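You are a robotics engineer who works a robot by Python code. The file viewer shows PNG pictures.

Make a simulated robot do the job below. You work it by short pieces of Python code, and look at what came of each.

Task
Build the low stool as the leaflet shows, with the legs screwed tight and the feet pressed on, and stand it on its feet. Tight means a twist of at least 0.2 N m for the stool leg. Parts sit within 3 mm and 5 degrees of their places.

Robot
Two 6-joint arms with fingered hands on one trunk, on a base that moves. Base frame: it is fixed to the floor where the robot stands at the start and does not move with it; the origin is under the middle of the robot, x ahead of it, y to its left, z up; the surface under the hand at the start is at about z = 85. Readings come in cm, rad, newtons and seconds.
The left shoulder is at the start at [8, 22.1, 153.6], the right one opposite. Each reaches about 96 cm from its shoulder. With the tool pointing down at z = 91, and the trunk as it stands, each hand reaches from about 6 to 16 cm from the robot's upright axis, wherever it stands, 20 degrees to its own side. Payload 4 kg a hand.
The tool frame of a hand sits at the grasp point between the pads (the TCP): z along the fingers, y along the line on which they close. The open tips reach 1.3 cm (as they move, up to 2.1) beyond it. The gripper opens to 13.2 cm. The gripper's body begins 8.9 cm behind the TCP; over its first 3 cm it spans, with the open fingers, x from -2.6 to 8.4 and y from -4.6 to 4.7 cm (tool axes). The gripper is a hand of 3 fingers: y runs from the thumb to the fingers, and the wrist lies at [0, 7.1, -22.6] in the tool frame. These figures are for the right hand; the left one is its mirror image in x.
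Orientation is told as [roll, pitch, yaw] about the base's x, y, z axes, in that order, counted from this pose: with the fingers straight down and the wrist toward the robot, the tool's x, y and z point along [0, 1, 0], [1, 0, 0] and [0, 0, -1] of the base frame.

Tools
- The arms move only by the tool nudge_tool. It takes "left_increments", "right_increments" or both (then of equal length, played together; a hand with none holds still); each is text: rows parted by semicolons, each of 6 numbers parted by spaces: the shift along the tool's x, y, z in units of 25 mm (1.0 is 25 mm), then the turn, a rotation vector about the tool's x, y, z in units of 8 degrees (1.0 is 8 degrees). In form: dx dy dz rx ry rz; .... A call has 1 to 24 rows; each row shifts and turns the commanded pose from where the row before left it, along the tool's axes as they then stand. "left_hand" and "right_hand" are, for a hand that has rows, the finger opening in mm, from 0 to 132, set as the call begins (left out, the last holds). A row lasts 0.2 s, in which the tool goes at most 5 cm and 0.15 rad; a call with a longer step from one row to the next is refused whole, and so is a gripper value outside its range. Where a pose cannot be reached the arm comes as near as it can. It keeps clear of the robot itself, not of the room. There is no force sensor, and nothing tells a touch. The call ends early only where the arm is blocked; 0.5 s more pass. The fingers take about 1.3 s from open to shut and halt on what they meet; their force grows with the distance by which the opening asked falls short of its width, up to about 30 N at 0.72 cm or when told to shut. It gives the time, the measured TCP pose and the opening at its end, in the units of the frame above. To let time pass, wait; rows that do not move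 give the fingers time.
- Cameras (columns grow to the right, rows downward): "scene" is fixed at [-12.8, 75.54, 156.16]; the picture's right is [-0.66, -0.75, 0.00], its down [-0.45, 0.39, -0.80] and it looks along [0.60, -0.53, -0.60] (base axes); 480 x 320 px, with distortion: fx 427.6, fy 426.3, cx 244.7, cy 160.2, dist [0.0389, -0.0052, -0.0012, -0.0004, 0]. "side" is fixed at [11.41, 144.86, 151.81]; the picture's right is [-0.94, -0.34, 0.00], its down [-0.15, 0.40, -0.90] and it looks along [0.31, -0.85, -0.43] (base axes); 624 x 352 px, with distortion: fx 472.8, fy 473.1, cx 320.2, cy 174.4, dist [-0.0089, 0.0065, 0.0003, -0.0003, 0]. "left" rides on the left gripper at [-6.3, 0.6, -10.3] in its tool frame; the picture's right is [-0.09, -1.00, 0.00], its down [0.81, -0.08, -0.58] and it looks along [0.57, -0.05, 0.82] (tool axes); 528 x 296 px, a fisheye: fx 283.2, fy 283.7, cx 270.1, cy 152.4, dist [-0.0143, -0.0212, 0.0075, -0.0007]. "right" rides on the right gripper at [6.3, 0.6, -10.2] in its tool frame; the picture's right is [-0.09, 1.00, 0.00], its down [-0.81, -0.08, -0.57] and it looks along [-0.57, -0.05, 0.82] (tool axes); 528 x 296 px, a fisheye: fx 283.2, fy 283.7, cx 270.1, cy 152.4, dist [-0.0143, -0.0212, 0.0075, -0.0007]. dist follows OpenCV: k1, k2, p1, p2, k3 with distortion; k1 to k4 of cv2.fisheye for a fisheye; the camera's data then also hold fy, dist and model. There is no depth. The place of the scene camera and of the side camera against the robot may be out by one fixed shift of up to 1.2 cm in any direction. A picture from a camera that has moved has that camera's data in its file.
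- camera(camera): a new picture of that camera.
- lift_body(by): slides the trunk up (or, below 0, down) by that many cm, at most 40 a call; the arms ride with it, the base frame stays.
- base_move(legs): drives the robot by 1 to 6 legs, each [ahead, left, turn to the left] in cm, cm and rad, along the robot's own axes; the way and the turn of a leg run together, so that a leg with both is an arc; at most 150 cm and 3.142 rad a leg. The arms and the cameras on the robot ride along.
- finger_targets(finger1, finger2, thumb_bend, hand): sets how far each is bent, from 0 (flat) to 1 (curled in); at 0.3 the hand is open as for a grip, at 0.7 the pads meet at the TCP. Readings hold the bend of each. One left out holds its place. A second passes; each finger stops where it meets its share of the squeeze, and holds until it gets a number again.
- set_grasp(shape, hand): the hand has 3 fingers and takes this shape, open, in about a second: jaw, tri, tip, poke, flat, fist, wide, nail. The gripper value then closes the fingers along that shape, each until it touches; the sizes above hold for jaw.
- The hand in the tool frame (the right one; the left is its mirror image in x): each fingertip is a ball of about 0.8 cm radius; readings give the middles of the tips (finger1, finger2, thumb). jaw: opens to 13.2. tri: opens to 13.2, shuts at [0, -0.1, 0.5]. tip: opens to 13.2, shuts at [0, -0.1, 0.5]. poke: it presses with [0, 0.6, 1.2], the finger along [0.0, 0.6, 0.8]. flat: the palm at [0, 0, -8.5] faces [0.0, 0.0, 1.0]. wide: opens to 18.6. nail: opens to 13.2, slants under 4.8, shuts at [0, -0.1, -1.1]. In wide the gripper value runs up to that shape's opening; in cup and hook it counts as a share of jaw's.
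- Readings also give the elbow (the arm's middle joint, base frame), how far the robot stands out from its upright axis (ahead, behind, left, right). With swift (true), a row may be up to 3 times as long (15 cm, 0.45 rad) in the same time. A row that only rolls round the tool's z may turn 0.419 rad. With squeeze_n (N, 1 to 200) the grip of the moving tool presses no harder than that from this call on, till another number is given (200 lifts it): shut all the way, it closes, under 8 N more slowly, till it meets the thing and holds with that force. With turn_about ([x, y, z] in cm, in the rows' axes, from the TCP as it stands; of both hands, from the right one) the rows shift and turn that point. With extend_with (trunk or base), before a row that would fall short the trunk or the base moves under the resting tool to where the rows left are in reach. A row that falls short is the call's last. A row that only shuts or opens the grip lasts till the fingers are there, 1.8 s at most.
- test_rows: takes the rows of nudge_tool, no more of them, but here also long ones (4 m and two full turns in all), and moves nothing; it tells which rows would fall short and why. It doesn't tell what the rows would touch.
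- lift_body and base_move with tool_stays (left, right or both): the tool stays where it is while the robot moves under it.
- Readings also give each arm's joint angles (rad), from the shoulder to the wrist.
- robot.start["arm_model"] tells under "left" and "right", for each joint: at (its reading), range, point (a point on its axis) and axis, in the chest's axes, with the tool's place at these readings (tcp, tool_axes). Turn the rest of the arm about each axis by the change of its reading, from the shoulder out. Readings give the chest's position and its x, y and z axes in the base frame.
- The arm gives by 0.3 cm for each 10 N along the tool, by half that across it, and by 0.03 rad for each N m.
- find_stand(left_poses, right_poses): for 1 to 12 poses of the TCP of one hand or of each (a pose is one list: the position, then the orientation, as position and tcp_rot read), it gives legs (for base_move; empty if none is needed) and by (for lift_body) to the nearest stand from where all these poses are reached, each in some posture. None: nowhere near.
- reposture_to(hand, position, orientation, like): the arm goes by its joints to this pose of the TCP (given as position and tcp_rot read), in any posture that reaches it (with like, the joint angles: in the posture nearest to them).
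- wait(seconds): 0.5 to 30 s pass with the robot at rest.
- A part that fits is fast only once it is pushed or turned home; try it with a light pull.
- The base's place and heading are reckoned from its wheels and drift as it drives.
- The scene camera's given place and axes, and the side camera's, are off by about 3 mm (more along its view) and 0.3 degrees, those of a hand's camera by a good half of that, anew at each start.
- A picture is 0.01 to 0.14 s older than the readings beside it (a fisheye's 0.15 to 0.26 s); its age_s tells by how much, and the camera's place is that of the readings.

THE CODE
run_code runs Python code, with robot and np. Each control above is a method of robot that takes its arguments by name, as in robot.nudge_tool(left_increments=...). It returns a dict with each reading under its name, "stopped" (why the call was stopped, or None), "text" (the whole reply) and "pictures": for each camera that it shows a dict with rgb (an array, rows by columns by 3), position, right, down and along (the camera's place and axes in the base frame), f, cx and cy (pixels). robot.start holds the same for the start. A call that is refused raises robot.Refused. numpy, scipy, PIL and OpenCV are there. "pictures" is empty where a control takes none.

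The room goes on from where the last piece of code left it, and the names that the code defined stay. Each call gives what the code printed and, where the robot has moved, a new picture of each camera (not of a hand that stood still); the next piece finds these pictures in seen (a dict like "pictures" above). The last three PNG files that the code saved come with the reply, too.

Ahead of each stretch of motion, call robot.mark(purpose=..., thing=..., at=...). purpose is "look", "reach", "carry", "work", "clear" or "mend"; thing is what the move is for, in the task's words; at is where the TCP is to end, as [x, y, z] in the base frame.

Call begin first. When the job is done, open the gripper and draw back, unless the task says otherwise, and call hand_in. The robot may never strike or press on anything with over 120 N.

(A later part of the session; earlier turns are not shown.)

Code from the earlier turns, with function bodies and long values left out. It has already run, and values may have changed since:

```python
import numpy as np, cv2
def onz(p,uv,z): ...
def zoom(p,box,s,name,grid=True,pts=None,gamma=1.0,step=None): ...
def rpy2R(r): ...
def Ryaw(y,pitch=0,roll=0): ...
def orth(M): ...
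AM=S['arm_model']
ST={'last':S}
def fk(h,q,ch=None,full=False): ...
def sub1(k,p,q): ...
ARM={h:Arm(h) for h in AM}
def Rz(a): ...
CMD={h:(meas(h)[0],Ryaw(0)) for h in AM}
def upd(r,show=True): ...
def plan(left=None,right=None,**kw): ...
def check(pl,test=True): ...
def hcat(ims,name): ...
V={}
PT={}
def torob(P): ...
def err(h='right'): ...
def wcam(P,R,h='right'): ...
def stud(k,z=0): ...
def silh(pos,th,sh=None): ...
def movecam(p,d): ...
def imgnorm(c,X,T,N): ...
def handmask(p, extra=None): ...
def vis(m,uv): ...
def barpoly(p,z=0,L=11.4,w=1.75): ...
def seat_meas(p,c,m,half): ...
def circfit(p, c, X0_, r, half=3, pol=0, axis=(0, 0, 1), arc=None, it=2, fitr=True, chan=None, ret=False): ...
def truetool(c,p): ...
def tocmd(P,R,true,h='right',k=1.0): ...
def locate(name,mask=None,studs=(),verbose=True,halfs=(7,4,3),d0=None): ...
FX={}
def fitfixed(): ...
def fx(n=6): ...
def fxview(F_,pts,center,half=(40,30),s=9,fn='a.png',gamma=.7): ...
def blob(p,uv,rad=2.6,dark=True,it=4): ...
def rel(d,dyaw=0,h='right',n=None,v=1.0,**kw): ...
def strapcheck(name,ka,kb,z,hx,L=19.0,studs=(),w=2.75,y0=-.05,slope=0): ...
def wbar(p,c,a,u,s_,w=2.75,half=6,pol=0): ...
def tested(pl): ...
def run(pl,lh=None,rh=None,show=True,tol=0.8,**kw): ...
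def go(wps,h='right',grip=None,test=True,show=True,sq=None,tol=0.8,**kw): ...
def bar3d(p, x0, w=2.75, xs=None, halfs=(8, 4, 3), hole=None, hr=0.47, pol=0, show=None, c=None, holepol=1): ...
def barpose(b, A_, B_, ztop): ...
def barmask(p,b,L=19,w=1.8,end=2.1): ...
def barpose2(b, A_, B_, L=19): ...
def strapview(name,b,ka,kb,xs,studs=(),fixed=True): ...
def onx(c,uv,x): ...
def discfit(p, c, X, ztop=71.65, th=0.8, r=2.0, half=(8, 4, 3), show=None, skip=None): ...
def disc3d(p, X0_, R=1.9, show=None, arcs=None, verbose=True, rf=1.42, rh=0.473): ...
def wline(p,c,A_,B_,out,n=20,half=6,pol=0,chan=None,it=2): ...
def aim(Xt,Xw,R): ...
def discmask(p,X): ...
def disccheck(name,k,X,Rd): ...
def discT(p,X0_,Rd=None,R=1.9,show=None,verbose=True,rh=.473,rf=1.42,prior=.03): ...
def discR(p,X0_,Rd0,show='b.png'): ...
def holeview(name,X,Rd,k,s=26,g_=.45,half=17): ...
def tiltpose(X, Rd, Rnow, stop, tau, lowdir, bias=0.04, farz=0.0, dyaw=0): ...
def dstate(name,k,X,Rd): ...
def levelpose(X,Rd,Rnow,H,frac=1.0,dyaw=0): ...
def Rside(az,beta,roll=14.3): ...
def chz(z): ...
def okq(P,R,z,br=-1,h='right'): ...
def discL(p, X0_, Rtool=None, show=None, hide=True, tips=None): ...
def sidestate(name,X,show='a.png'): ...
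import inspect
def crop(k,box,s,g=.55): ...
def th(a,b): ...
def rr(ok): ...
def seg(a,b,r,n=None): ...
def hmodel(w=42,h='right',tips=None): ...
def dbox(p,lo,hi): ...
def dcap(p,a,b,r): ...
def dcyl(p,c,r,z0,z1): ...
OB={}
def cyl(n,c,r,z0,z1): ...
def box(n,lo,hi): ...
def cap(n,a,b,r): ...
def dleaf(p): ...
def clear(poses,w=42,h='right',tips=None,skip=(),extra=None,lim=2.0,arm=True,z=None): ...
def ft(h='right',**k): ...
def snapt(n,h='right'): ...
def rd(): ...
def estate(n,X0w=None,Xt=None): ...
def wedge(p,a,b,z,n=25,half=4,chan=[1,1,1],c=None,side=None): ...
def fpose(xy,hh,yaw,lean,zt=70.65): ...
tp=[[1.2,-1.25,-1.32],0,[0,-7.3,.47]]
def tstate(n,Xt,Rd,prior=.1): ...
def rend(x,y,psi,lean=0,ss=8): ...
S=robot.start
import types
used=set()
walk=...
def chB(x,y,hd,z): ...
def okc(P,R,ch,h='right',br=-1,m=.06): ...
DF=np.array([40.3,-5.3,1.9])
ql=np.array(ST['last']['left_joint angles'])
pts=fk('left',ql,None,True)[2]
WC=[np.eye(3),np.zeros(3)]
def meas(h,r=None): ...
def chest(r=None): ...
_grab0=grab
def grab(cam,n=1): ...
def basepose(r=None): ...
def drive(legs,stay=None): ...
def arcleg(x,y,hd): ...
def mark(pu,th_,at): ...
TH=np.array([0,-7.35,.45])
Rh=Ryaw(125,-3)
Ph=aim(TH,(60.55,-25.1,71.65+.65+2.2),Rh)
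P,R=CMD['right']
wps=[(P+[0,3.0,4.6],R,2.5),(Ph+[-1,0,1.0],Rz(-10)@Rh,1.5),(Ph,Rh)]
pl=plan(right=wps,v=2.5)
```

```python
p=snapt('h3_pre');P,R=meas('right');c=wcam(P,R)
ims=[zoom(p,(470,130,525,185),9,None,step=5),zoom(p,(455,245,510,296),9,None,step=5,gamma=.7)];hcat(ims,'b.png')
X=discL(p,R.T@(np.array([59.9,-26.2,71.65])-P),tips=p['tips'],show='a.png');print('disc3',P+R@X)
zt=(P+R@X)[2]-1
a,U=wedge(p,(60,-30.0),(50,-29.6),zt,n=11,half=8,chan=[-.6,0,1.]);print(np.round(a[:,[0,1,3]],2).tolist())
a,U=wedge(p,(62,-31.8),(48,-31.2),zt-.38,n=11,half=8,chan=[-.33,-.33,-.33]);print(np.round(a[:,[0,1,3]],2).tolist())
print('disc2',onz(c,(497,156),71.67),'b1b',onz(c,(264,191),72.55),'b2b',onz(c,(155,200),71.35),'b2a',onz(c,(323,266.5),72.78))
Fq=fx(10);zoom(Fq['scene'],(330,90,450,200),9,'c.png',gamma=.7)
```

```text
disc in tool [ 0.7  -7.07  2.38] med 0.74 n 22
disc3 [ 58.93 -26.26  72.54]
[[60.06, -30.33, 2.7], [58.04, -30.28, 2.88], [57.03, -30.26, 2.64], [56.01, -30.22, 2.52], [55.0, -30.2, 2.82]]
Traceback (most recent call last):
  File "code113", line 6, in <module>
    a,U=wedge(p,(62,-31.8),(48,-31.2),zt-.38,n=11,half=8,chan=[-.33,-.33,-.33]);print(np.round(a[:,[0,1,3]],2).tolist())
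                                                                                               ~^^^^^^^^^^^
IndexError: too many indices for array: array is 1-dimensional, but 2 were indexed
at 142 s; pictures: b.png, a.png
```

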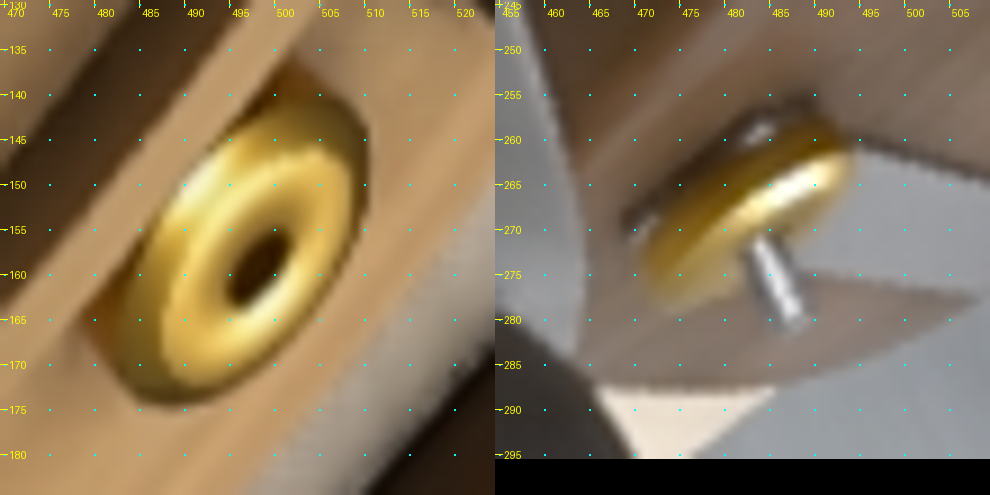

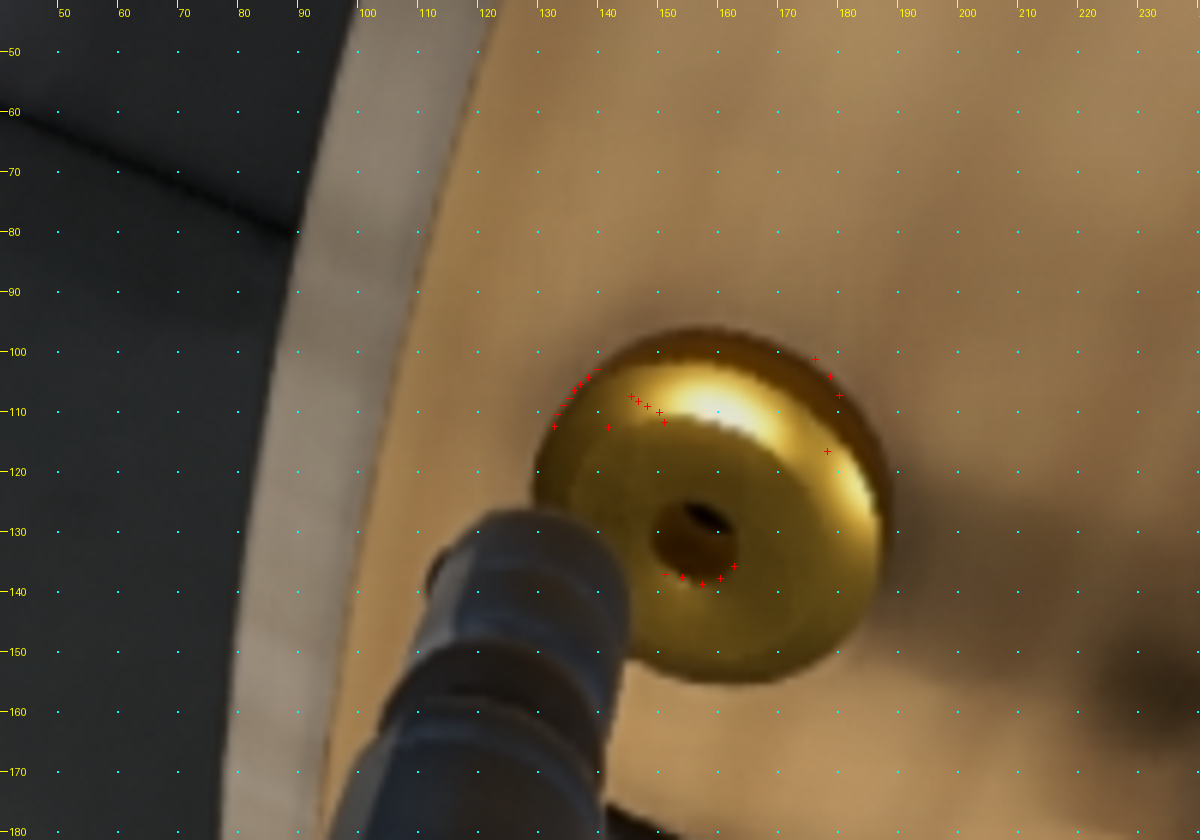

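```python
X0w=onz(c,(156.2,131.8),71.65);print(X0w)
X=discL(p,R.T@(X0w-P),tips=p['tips'],show='a.png');print('disc3',P+R@X)
ob=[('disc3',(156.2,131.8),PT['disc3']),('disc2',(498.3,159.3),PT['disc2']),('b1b',(264,191),PT['b1b']),('b2b',(155,200),PT['b2b']),('b2a',(323,266.5),PT['b2a']),('FRt',(487.6,280),stud('FR',3))]
for n_,uv,Xk in ob:print(n_,onz(c,uv,Xk[2]),Xk)
a,U=wedge(p,(60,-28.9),(50,-28.7),70.65,n=11,half=8,chan=[-.6,0,1.]);print(np.round(a,2).tolist())
Fq=fx(10);zoom(Fq['scene'],(330,90,450,200),9,'c.png',gamma=.7)
```

```text
[ 60.38 -25.17  71.65]
disc in tool [-1.15 -7.15  3.41] med 0.12 n 77
disc3 [ 60.5  -25.27  71.49]
disc3 [ 60.38 -25.17  71.64] [ 60.55 -25.09  71.64]
disc2 [50.59  0.15 71.68] [50.68  0.07 71.68]
b1b [ 60.91 -17.72  72.63] [ 61.26 -17.48  72.63]
b2b [ 66.33 -23.89  71.35] [ 66.63 -23.84  71.35]
b2a [66.7  -9.02 72.78] [66.93 -8.9  72.78]
FRt [61.68 14.66 75.85] [61.67 14.72 75.85]
[[60.03, -29.1, 70.65, 11.05], [59.03, -29.09, 70.65, 10.91], [58.02, -29.05, 70.65, 11.93], [57.01, -29.04, 70.65, 11.44], [56.01, -29.03, 70.65, 10.99], [55.0, -28.99, 70.65, 11.57]]
at 142 s; pictures: a.png, c.png
```

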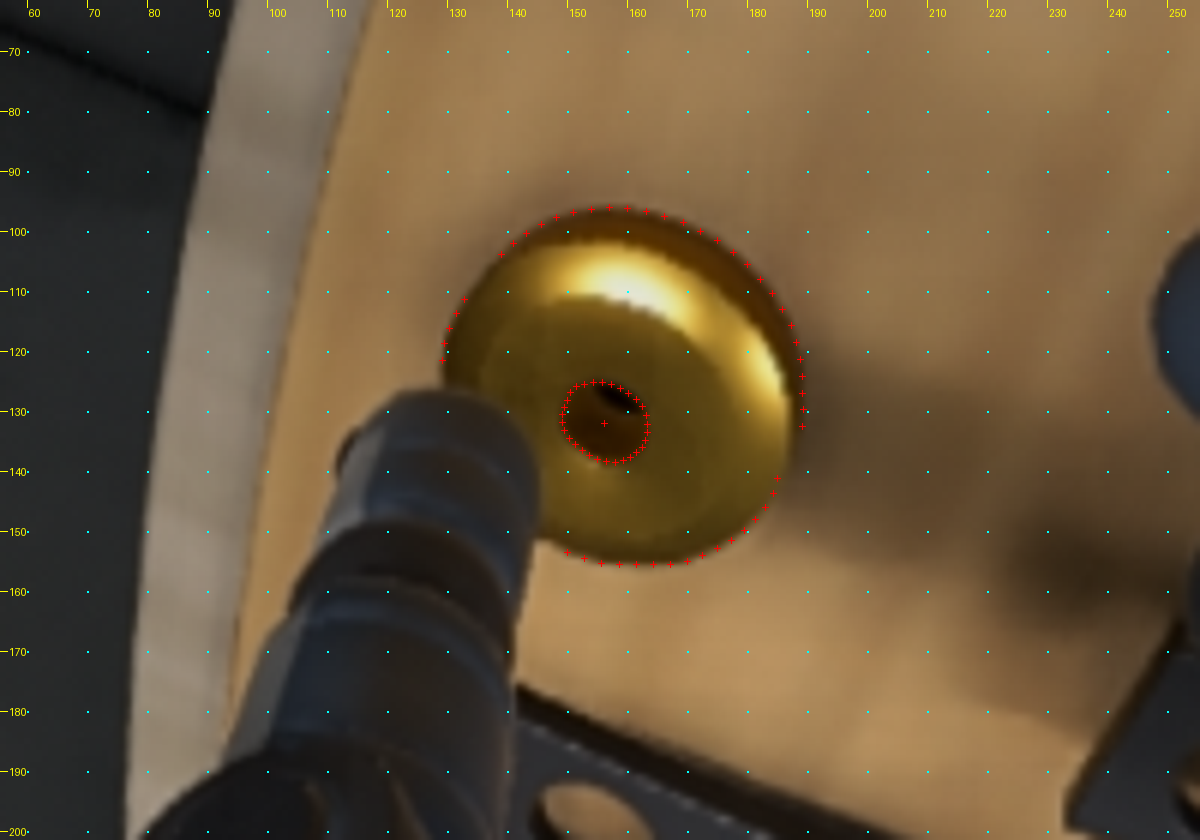

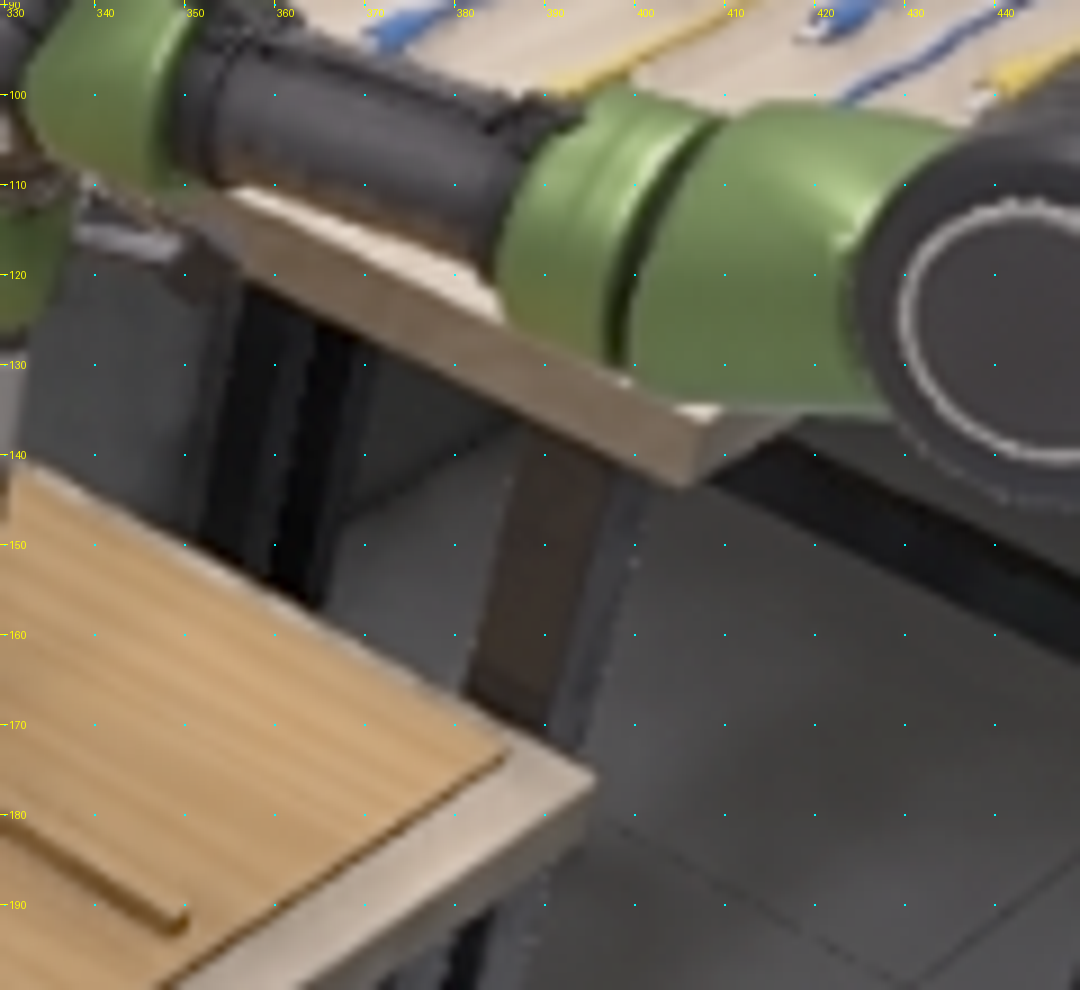

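```python
CMD['right']=meas('right')
Pl,Rl=meas('left');CMD['left']=(Pl+[.1,.03,-.35],Rl)
print('ntable corner',onz(FX['scene'],(407,136.5),85),onz(FX['scene'],(405.3,143.5),82),onz(FX['scene'],(355,110.5),85),onz(FX['side'],(412,145),85))
print('tray NR',onz(FX['scene'],(385.5,173),70.67),'table NR',onz(FX['scene'],(395.5,175.7),70.3))
zoom(Fq['side'],(370,125,440,195),12,'a.png',gamma=.7)
P,R=meas('right');Xw=P+R@X;Xw=(Xw+onz(c,(156.2,131.8),71.6))/2;print(Xw)
Rh=Ryaw(123,-3);TH=np.array([0,-7.36,.42]);tp=[[1.2,-.3,-.38],0,TH]
zd=71.6+.645-.33
wps=[(aim(TH,(Xw[0],Xw[1],zd),Rh),Rh)]
w2=[(aim(TH,(38.3,-27.1,zd),Ryaw(128,-3)),Ryaw(128,-3))]
pl=plan(right=wps+w2,v=1.6);check(pl);clear(pl['right'],tips=tp,lim=3)
```

```text
ntable corner [ 34.55 -30.02  85.  ] [ 34.82 -30.79  82.  ] [ 53.86 -30.87  85.  ] [ 35.11 -20.57  85.  ]
tray NR [ 37.21 -28.07  70.67] table NR [ 34.59 -29.7   70.3 ]
[ 60.45 -25.22  71.55]
right n 16 min margin 0.78 maxstep 0.10 bad [] qend [ 0.11 -0.25  0.    1.79 -0.55 -1.18 -2.08]
every row is in reach
right fingertips at the last pose, as now bent (base frame): [[33.0, -22.4, 73.0], [34.9, -21.0, 73.0], [38.3, -27.3, 72.0]]
clear: [('disc3', (-0.35, 1, (0.0, -7.4, 0.4))), ('tray', (0.39, 3, (0.0, -7.4, 0.4))), ('table', (0.76, 3, (0.0, -7.4, 0.4))), ('b1', (2.34, 0, (-1.2, -0.3, -0.4)))]
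at 142 s; pictures: scene, side, a.png
```

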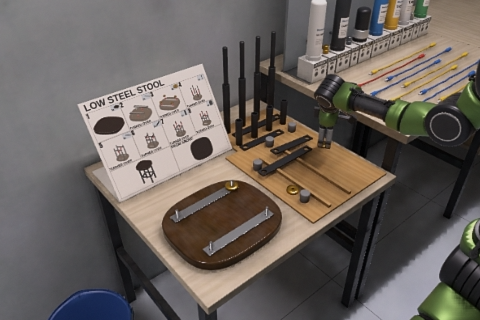

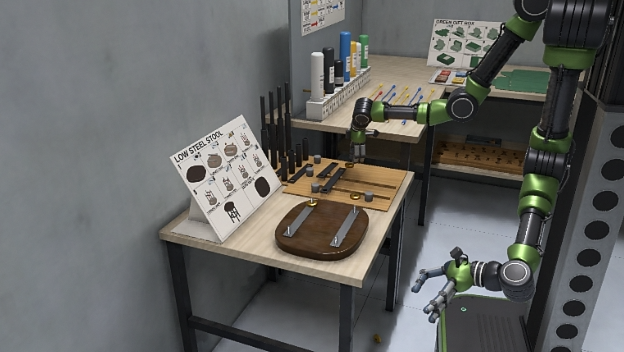

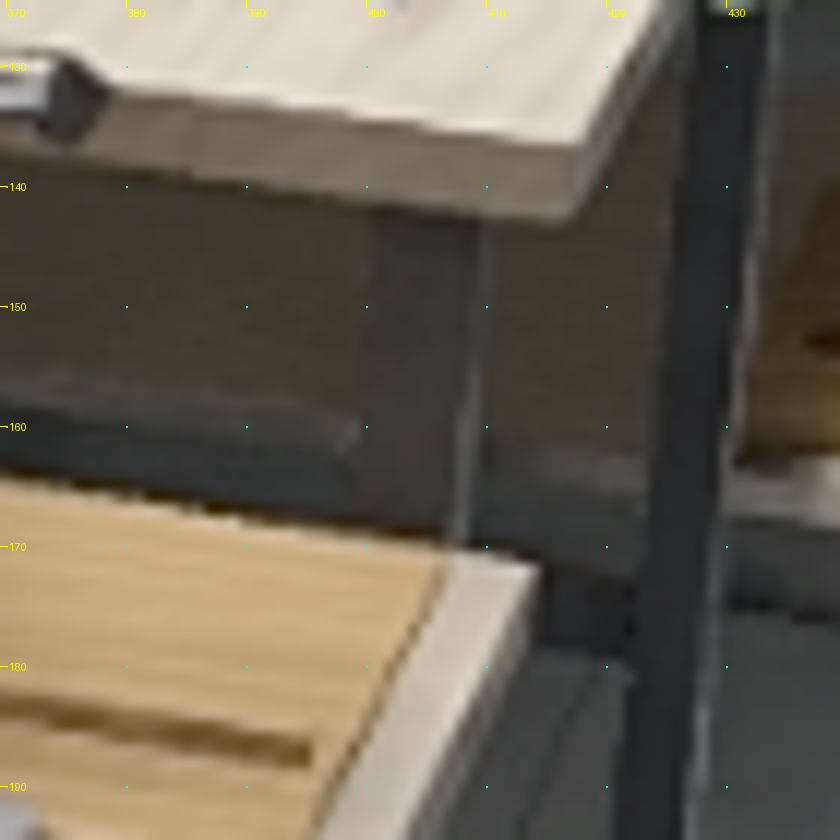

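```python
box('ntable',(34.2,-120,81.7),(130,-30.3,85.2))
mark('reach','disc',wps[0][0])
go(wps,v=1.0,v1=.3);print(ST['last']['right_fingertips'])
X=estate('h3_at',Xw)
```

```text
right [ 56.55 -19.4   73.05] [  0.    -1.83 123.01] err [ 0.09 -0.32  0.33] [-0.98 -0.64  0.01] w 5.82 chestz 137.86 t 143.4
[[1.22, -0.23, -0.34], [-1.16, -0.3, -0.31], [-0.05, -7.38, 0.36]]
disc in tool [-0.13 -7.55  1.21] med 0.08 n 46
f1 height over tray 2.79 radial 7.39
f2 height over tray 2.75 radial 7.27
th height over tray 1.86 radial 0.17
disc world [ 60.75 -25.63  71.6 ]
at 143 s; pictures: scene, right, side, a.png
```

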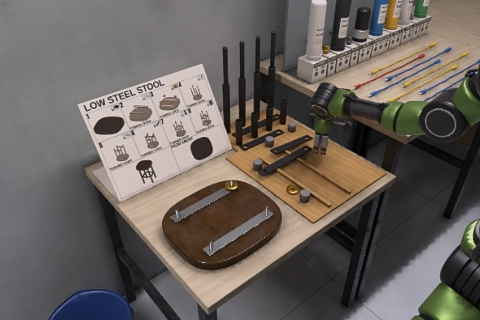

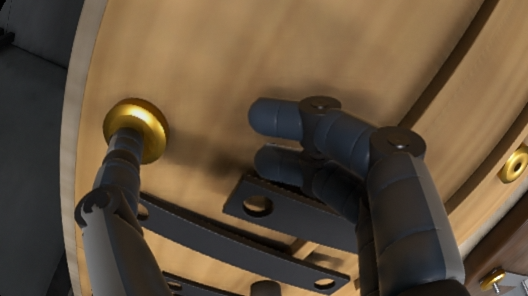

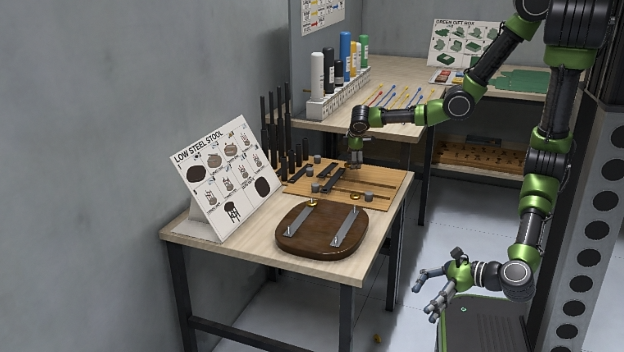

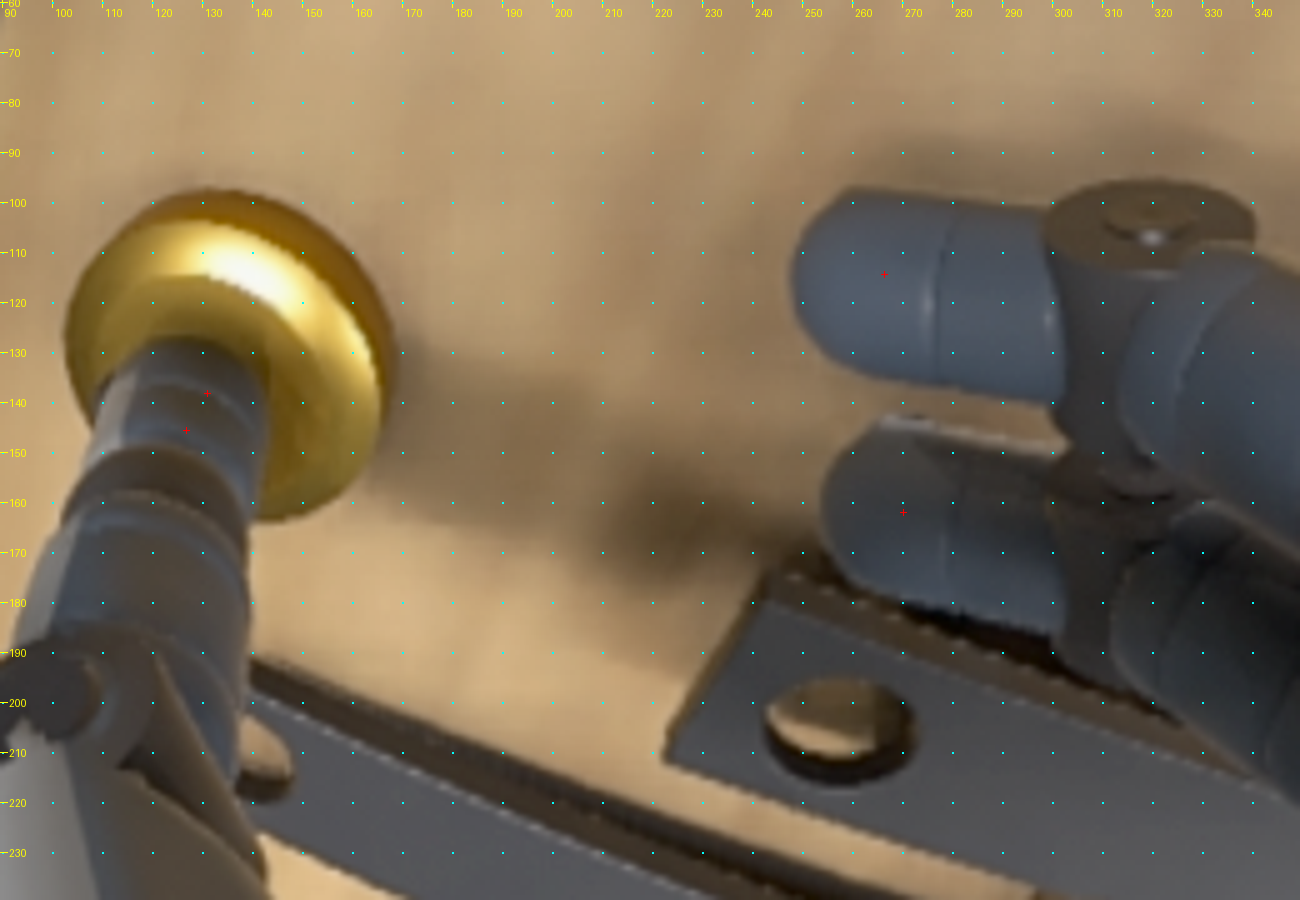

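```python
R2=Ryaw(128,-3);P2=aim(TH,(38.6,-26.5,zd+.03),R2)
mark('work','disc',P2)
go([(P2,R2)],v=1.6,v0=.5,v1=.4,acc=.3);print(ST['last']['right_fingertips'])
X=estate('h3_cor',Xt=X)
```

```text
right [ 34.23 -20.86  73.05] [ -0.46  -1.89 128.4 ] err [ 0.14 -0.13  0.3 ] [-0.59 -1.05  0.38] w 5.89 chestz 137.86 t 147.3
[[1.22, -0.23, -0.34], [-1.16, -0.3, -0.31], [-0.04, -7.46, 0.26]]
disc in tool [-0.19 -7.74  1.16] med 0.10 n 46
f1 height over tray 2.74 radial 7.59
f2 height over tray 2.73 radial 7.45
th height over tray 1.91 radial 0.30
disc world [ 39.17 -26.77  71.63]
at 147 s; pictures: scene, right, side, a.png
```

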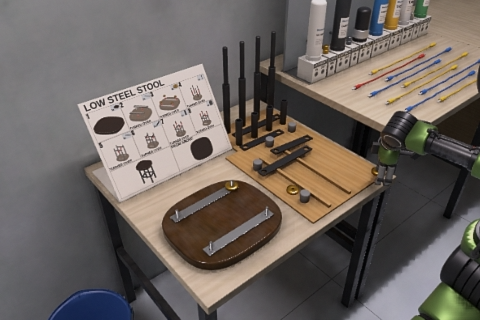

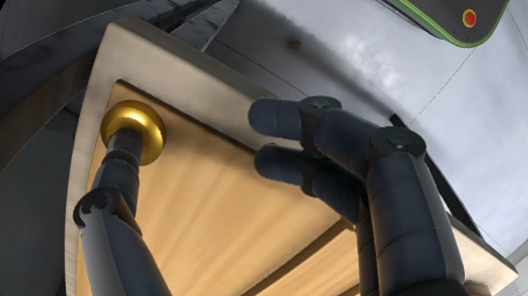

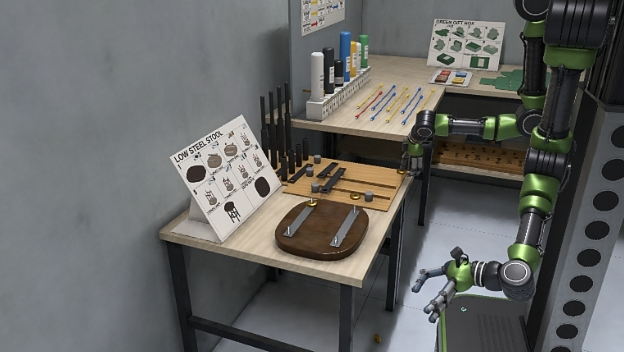

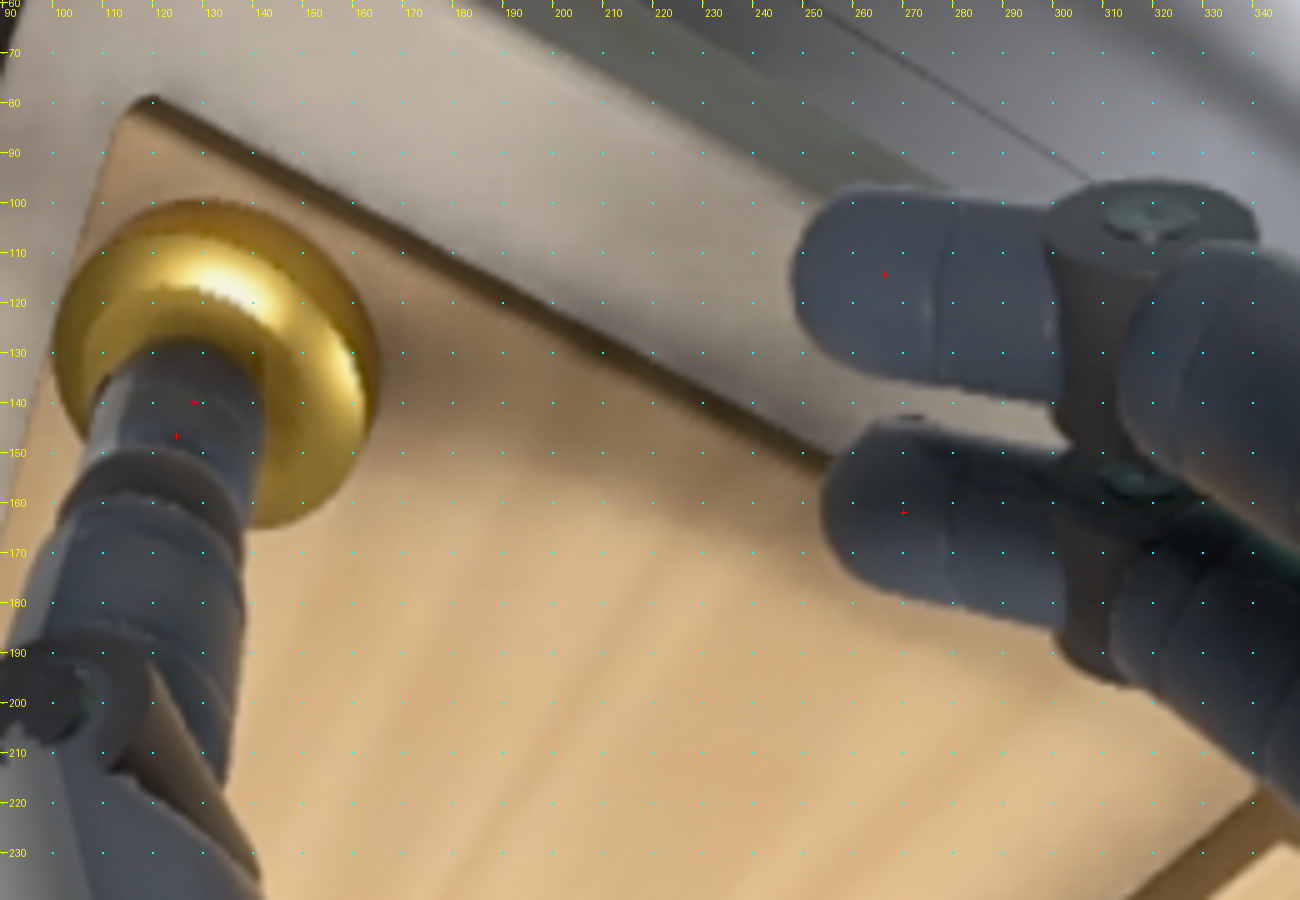

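```python
p=V['h3_cor'];P,R=p['tcp'];c=wcam(P,R);zt=(P+R@X)[2]-1
print('corner',onz(c,(114.5,82.7),zt),'near edge',onz(c,(180,115.5),zt),onz(c,(250,154.5),zt),'right edge',onz(c,(108,98),zt),onz(c,(93,150),zt))
print('bottom corner dirs',[np.round(onz(c,(120,78.5),zt-d),2) for d in (.3,.4,.5)])
print('table corner',onz(c,(108,25),zt-.4))
p2=grab('right',20);zoom(p2,(274,28,314,60),22,'a.png',gamma=.55,step=5)
print(onz(c,(294,44),1.9))
```

```text
corner [ 37.01 -28.71  70.63] near edge [ 36.97 -24.69  70.63] [ 37.18 -20.3   70.63] right edge [ 38.06 -28.8   70.63] [ 42.11 -28.89  70.63]
bottom corner dirs [array([ 36.81, -28.57,  70.33]), array([ 36.87, -28.6 ,  70.23]), array([ 36.93, -28.63,  70.13])]
table corner [ 34.45 -30.36  70.23]
[40.23 -5.87  1.9 ]
at 147 s; pictures: a.png
```

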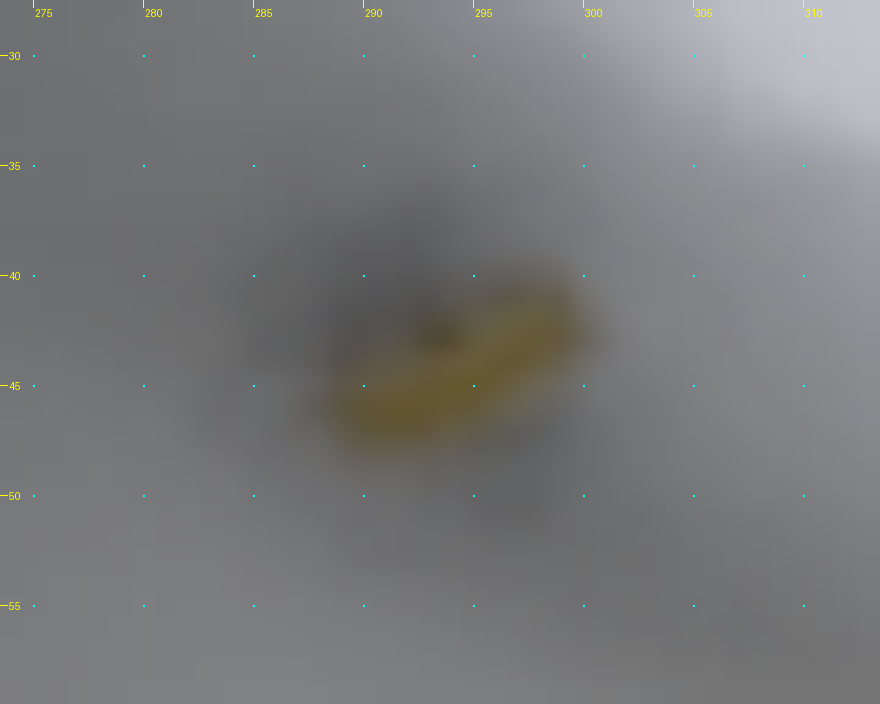

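```python
def about(pose,C_,Q,d=(0,0,0)): return np.array(C_)+Q@(pose[0]-np.array(C_))+np.array(d,float),Q@pose[1]
Dw=P+R@X
w=about(CMD['right'],Dw,Rz(23),(37.78-Dw[0],-27.95-Dw[1],.08))
pl=plan(right=[w],v=.6,w=.1);check(pl);clear(pl['right'],tips=tp,lim=3,skip=['disc3'])
go([w],v=.6,w=.1,v0=.4,v1=.3);print(ST['last']['right_fingertips'])
X=estate('h3_cor2',Xt=X)
```

```text
right n 9 min margin 0.30 maxstep 0.09 bad [] qend [ 0.31 -0.36  0.    1.87 -0.26 -0.91 -2.7 ]
every row is in reach
right fingertips at the last pose, as now bent (base frame): [[30.3, -25.7, 73.1], [31.5, -23.6, 73.1], [37.2, -28.2, 72.2]]
clear: [('tray', (0.43, 0, (0.0, -7.4, 0.4))), ('table', (0.8, 0, (0.0, -7.4, 0.4))), ('ntable', (1.98, 8, (0.0, -1.9, -11.5)))]
right [ 31.04 -24.47  73.13] [ -0.06  -2.01 151.15] err [ 0.3  -0.09  0.3 ] [-0.43 -0.9   0.14] w 5.85 chestz 137.85 t 149.6
[[1.22, -0.23, -0.34], [-1.16, -0.3, -0.31], [0.05, -7.47, 0.39]]
disc in tool [-0.27 -7.72  1.26] med 0.20 n 45
f1 height over tray 2.86 radial 7.58
f2 height over tray 2.83 radial 7.41
th height over tray 1.87 radial 0.38
disc world [ 37.89 -27.94  71.6 ]
at 150 s; pictures: scene, right, side, a.png
```

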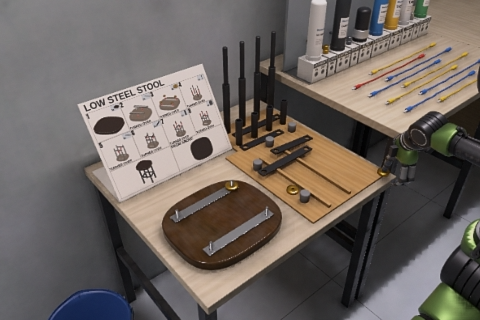

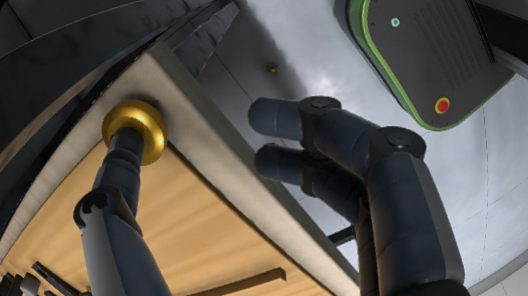

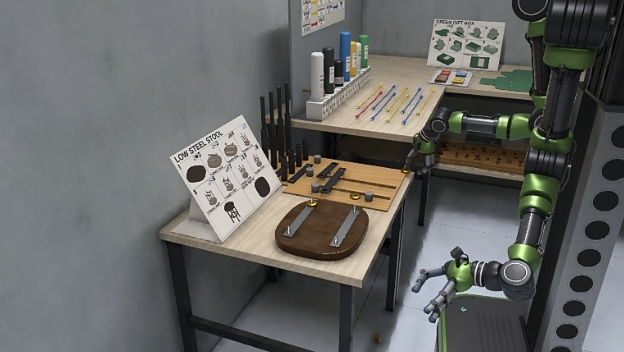

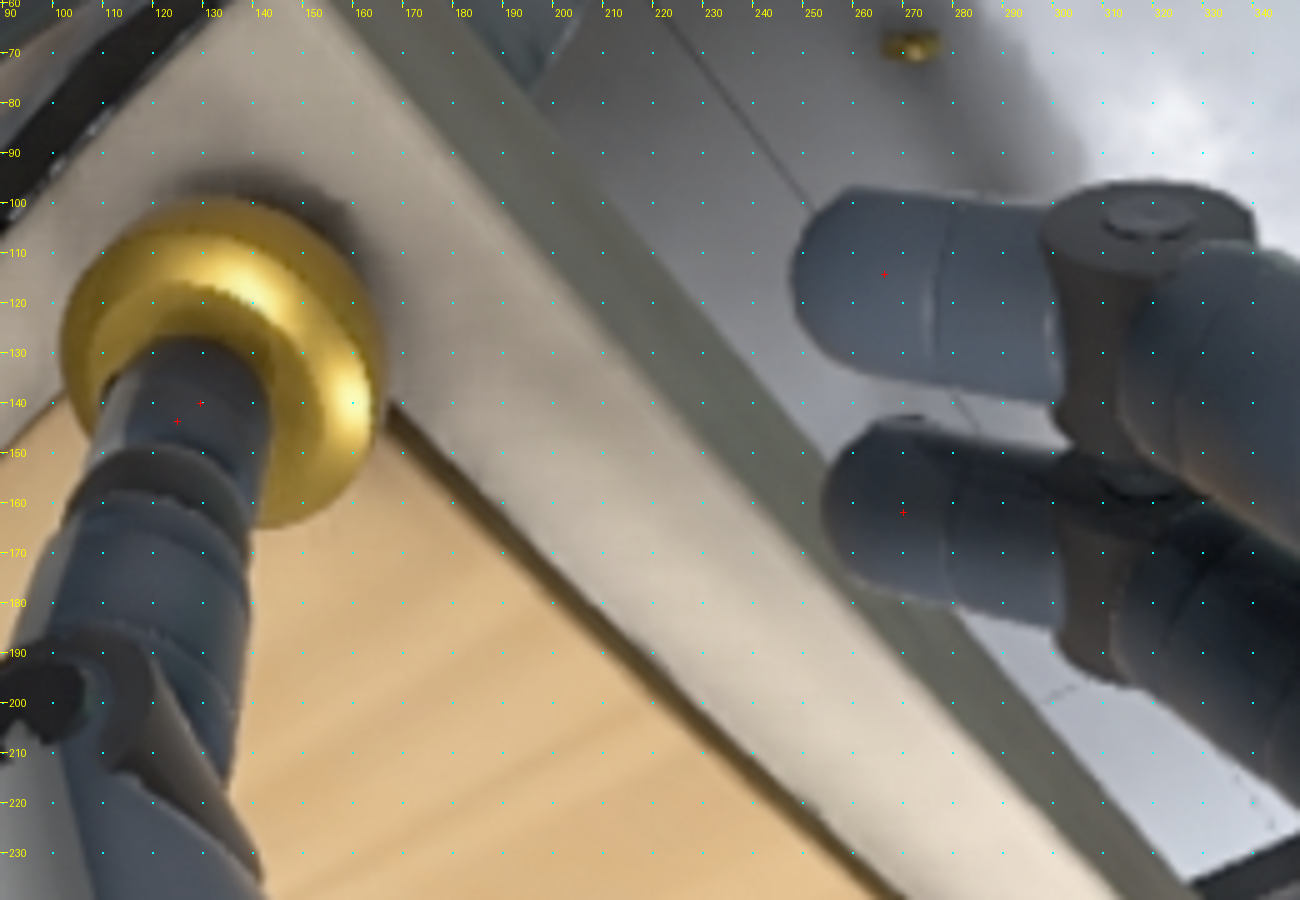

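```python
p=V['h3_cor2'];P,R=p['tcp'];c=wcam(P,R);Dw=P+R@X;zt=Dw[2]-1
print('near edge',onz(c,(167,144.5),zt),onz(c,(220,196),zt),'right edge',onz(c,(103,139.5),zt),onz(c,(90,149),zt))
cyl('disc3',Dw[:2],1.9,70,71.65);box('tray',(36.95,-28.8,60),(92,5,70.63));box('table',(34.5,-30.5,60),(105,43,70.15))
Ft=np.array([0,-.28,-.38]);yw=152;fd=np.array([np.cos(np.radians(yw)),np.sin(np.radians(yw)),0])
P,R=CMD['right']
wps=[(P+[.2,-.05,.7],R,.3),(P+[.6,-.2,1.6],R,.8),fpose((Dw+fd*2.9)[:2],2.6,yw,10,zt)]
pl=plan(right=wps,v=1.3,v0=.4,acc=.4);check(pl);clear(pl['right'],tips=tp,lim=3)
clear([fpose((Dw+fd*2.8)[:2],.62,yw,10,zt)],tips=[[1.2,-.28,-.38],0,[0,-6.25,.45]],lim=3)
```

```text
near edge [ 36.99 -26.06  70.6 ] [ 37.04 -21.3   70.6 ] right edge [ 40.18 -28.83  70.6 ] [ 41.62 -29.02  70.6 ]
right n 6 min margin 0.29 maxstep 0.08 bad [] qend [ 0.3  -0.35  0.    1.81 -0.43 -0.66 -2.57]
every row is in reach
right fingertips at the last pose, as now bent (base frame): [[34.7, -27.8, 73.1], [35.9, -25.7, 73.1], [41.7, -30.1, 73.7]]
clear: [('disc3', (0.07, 0, (0.0, -7.4, 0.4))), ('ntable', (0.98, 5, (0.0, -1.9, -11.5))), ('tray', (1.09, 0, (0.0, -7.4, 0.4))), ('table', (1.57, 0, (0.0, -7.4, 0.4)))]
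clear: [('tray', (0.19, 0, (0.0, -6.2, 0.4))), ('table', (0.22, 0, (-1.2, -0.3, -0.4))), ('disc3', (0.3, 0, (-1.2, -0.3, -0.4))), ('ntable', (0.93, 0, (0.0, -1.9, -11.5)))]
at 150 s; pictures: scene, side
```

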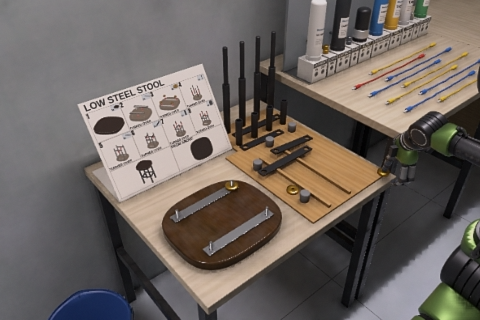

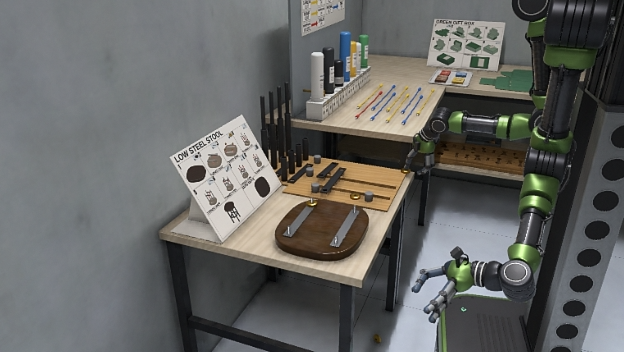

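```python
def fpose(xy,hh,yaw,lean,zt=70.65,roll=0):
    R=Ryaw(yaw,lean,roll);return aim(Ft,(xy[0],xy[1],zt+hh),R),R
wps[-1]=fpose((Dw+fd*2.9)[:2],2.6,yw,10,zt,3)
pl=plan(right=wps,v=1.3,v0=.4,acc=.4);clear(pl['right'],tips=tp,lim=3)
mark('reach','disc',fpose((Dw+fd*2.8)[:2],.62,yw,10,zt,3)[0])
go(wps,v=1.3,v0=.4,acc=.4)
r=ft(thumb_bend=.365)
X=estate('h3_hov',Dw)
p=V['h3_hov'];P,R=p['tcp'];c=wcam(P,R);Dw=P+R@X
for a_,b_,ch_ in [((37.0,-25.5),(37.1,-20),[0,0,1.]),((40.5,-28.8),(46,-28.9),[.6,0,-1.])]:
    a,U=wedge(p,a_,b_,Dw[2]-1,n=6,half=5,chan=[.6,0,-1.] if a_[0]<38 else [.6,0,-1.]);print(np.round(a,2).tolist())
```

```text
clear: [('disc3', (0.07, 0, (0.0, -7.4, 0.4))), ('tray', (1.09, 0, (0.0, -7.4, 0.4))), ('ntable', (1.49, 5, (0.0, -1.9, -11.5))), ('table', (1.57, 0, (0.0, -7.4, 0.4)))]
right [ 35.34 -26.44  72.81] [  3.15   9.74 152.01] err [0.21 0.06 0.03] [-0.01  0.3  -0.02] w 5.51 chestz 137.84 t 151.3
right [ 35.31 -26.44  72.8 ] [  3.15   9.74 152.01] err [0.18 0.06 0.02] [-0.01  0.3  -0.02] w 4.94 chestz 137.84 t 152.1
tips [[1.22, -0.23, -0.34], [-1.16, -0.3, -0.31], [0.0, -6.55, 0.38]] bend [0.76, 0.76, 0.36]
disc in tool [ 0.16 -2.34  1.52] med 0.20 n 78
f1 height over tray 2.53 radial 2.59
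f2 height over tray 2.38 radial 2.71
th height over tray 2.83 radial 3.96
disc world [ 37.46 -27.86  71.71]
[]
[[40.49, -28.94, 70.71, 5.4], [41.59, -28.96, 70.71, 15.1], [42.72, -28.61, 70.71, 2.68], [44.87, -29.14, 70.71, 2.45]]
at 152 s; pictures: scene, right, side, a.png
```

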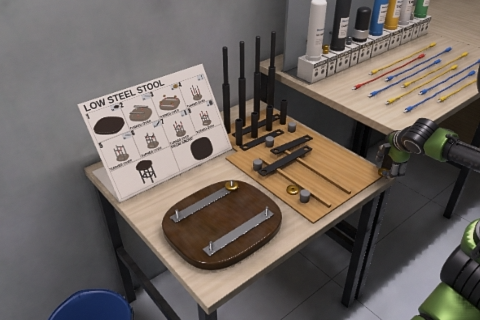

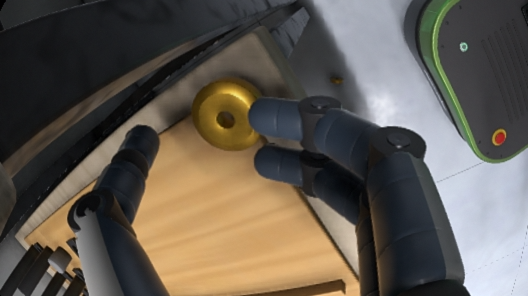

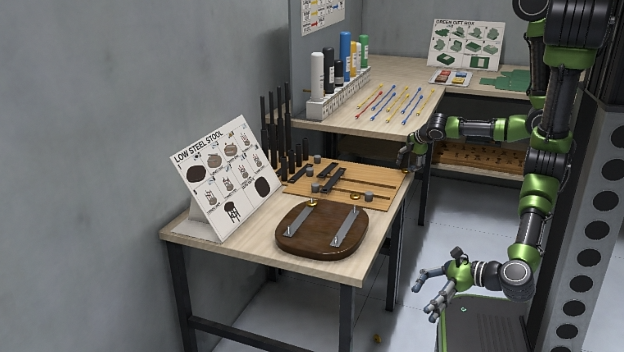

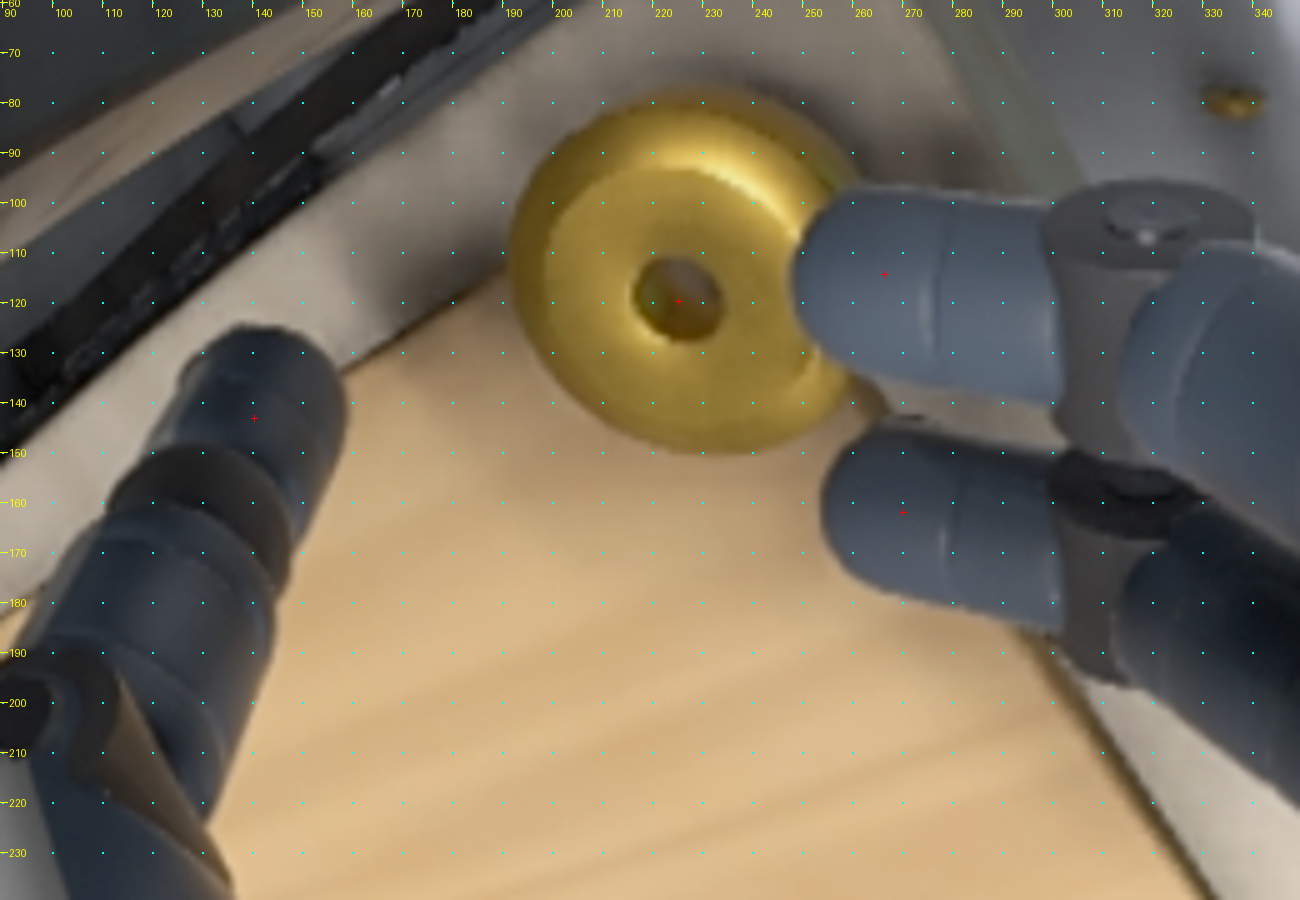

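```python
zt=Dw[2]-1
print('near',[np.round(onz(c,uv,zt),2) for uv in [(262.5,145),(291,186.5),(310,213),(328,240)]],'right',[np.round(onz(c,uv,zt),2) for uv in [(190,115),(175,124.5),(160,134)]],Dw)
for yw in (142,146,150):
    fd=np.array([np.cos(np.radians(yw)),np.sin(np.radians(yw)),0]);lx=np.array([-fd[1],fd[0],0])
    w=fpose((Dw+fd*3.0)[:2],.6,yw,10,zt,3);print(yw,'thumb at contact',(Dw-fd*2.5)[:2],'nail corner down',(Dw+fd*(3-.85)-lx*1.9)[:2],'contact',(Dw+fd*(2.3-.7)-lx*1.9)[:2])
    clear([w],tips=[[1.2,-.28,-.38],0,[0,-6.5,.45]],lim=3,skip=['disc3'])
```

```text
near [array([ 37.09, -25.36,  70.71]), array([ 37.17, -22.27,  70.71]), array([ 37.18, -19.92,  70.71]), array([ 37.28, -17.1 ,  70.71])] right [array([ 39.6 , -28.79,  70.71]), array([ 40.83, -28.82,  70.71]), array([ 42.2 , -28.88,  70.71])] [ 37.46 -27.86  71.71]
142 thumb at contact [ 39.43 -29.4 ] nail corner down [ 36.94 -25.04] contact [ 37.37 -25.38]
clear: [('table', (0.25, 0, (-1.2, -0.3, -0.4))), ('tray', (0.42, 0, (-1.2, -0.3, -0.4))), ('ntable', (2.05, 0, (0.0, -1.9, -11.5)))]
146 thumb at contact [ 39.53 -29.26] nail corner down [ 36.74 -25.08] contact [ 37.2  -25.39]
clear: [('table', (0.25, 0, (-1.2, -0.3, -0.4))), ('tray', (0.47, 0, (0.0, -6.5, 0.4))), ('ntable', (1.89, 0, (0.0, -1.9, -11.5)))]
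150 thumb at contact [ 39.62 -29.11] nail corner down [ 36.55 -25.14] contact [ 37.02 -25.41]
clear: [('table', (0.25, 0, (-1.2, -0.3, -0.4))), ('tray', (0.34, 0, (0.0, -6.5, 0.4))), ('ntable', (1.71, 0, (0.0, -1.9, -11.5)))]
at 152 s; pictures: none, as the robot has not moved
```

```python
yw=148;fd=np.array([np.cos(np.radians(yw)),np.sin(np.radians(yw)),0])
w=fpose((Dw+fd*3.17)[:2],2.2,yw,10,zt,3);e=err('right')
go([(w[0]-e*[1,1,0],w[1])],v=.6,v1=.3)
X=estate('h3_hov2',Dw)
```

```text
right [ 34.4  -26.19  72.48] [  2.75  10.26 147.99] err [-0.   -0.05 -0.01] [ 0.07 -0.35  0.04] w 4.94 chestz 137.84 t 153.0
disc in tool [-0.23 -3.3   1.36] med 0.25 n 82
f1 height over tray 2.19 radial 3.61
f2 height over tray 2.06 radial 3.40
th height over tray 2.55 radial 3.02
disc world [ 37.45 -27.9   71.72]
at 153 s; pictures: scene, right, side, a.png
```

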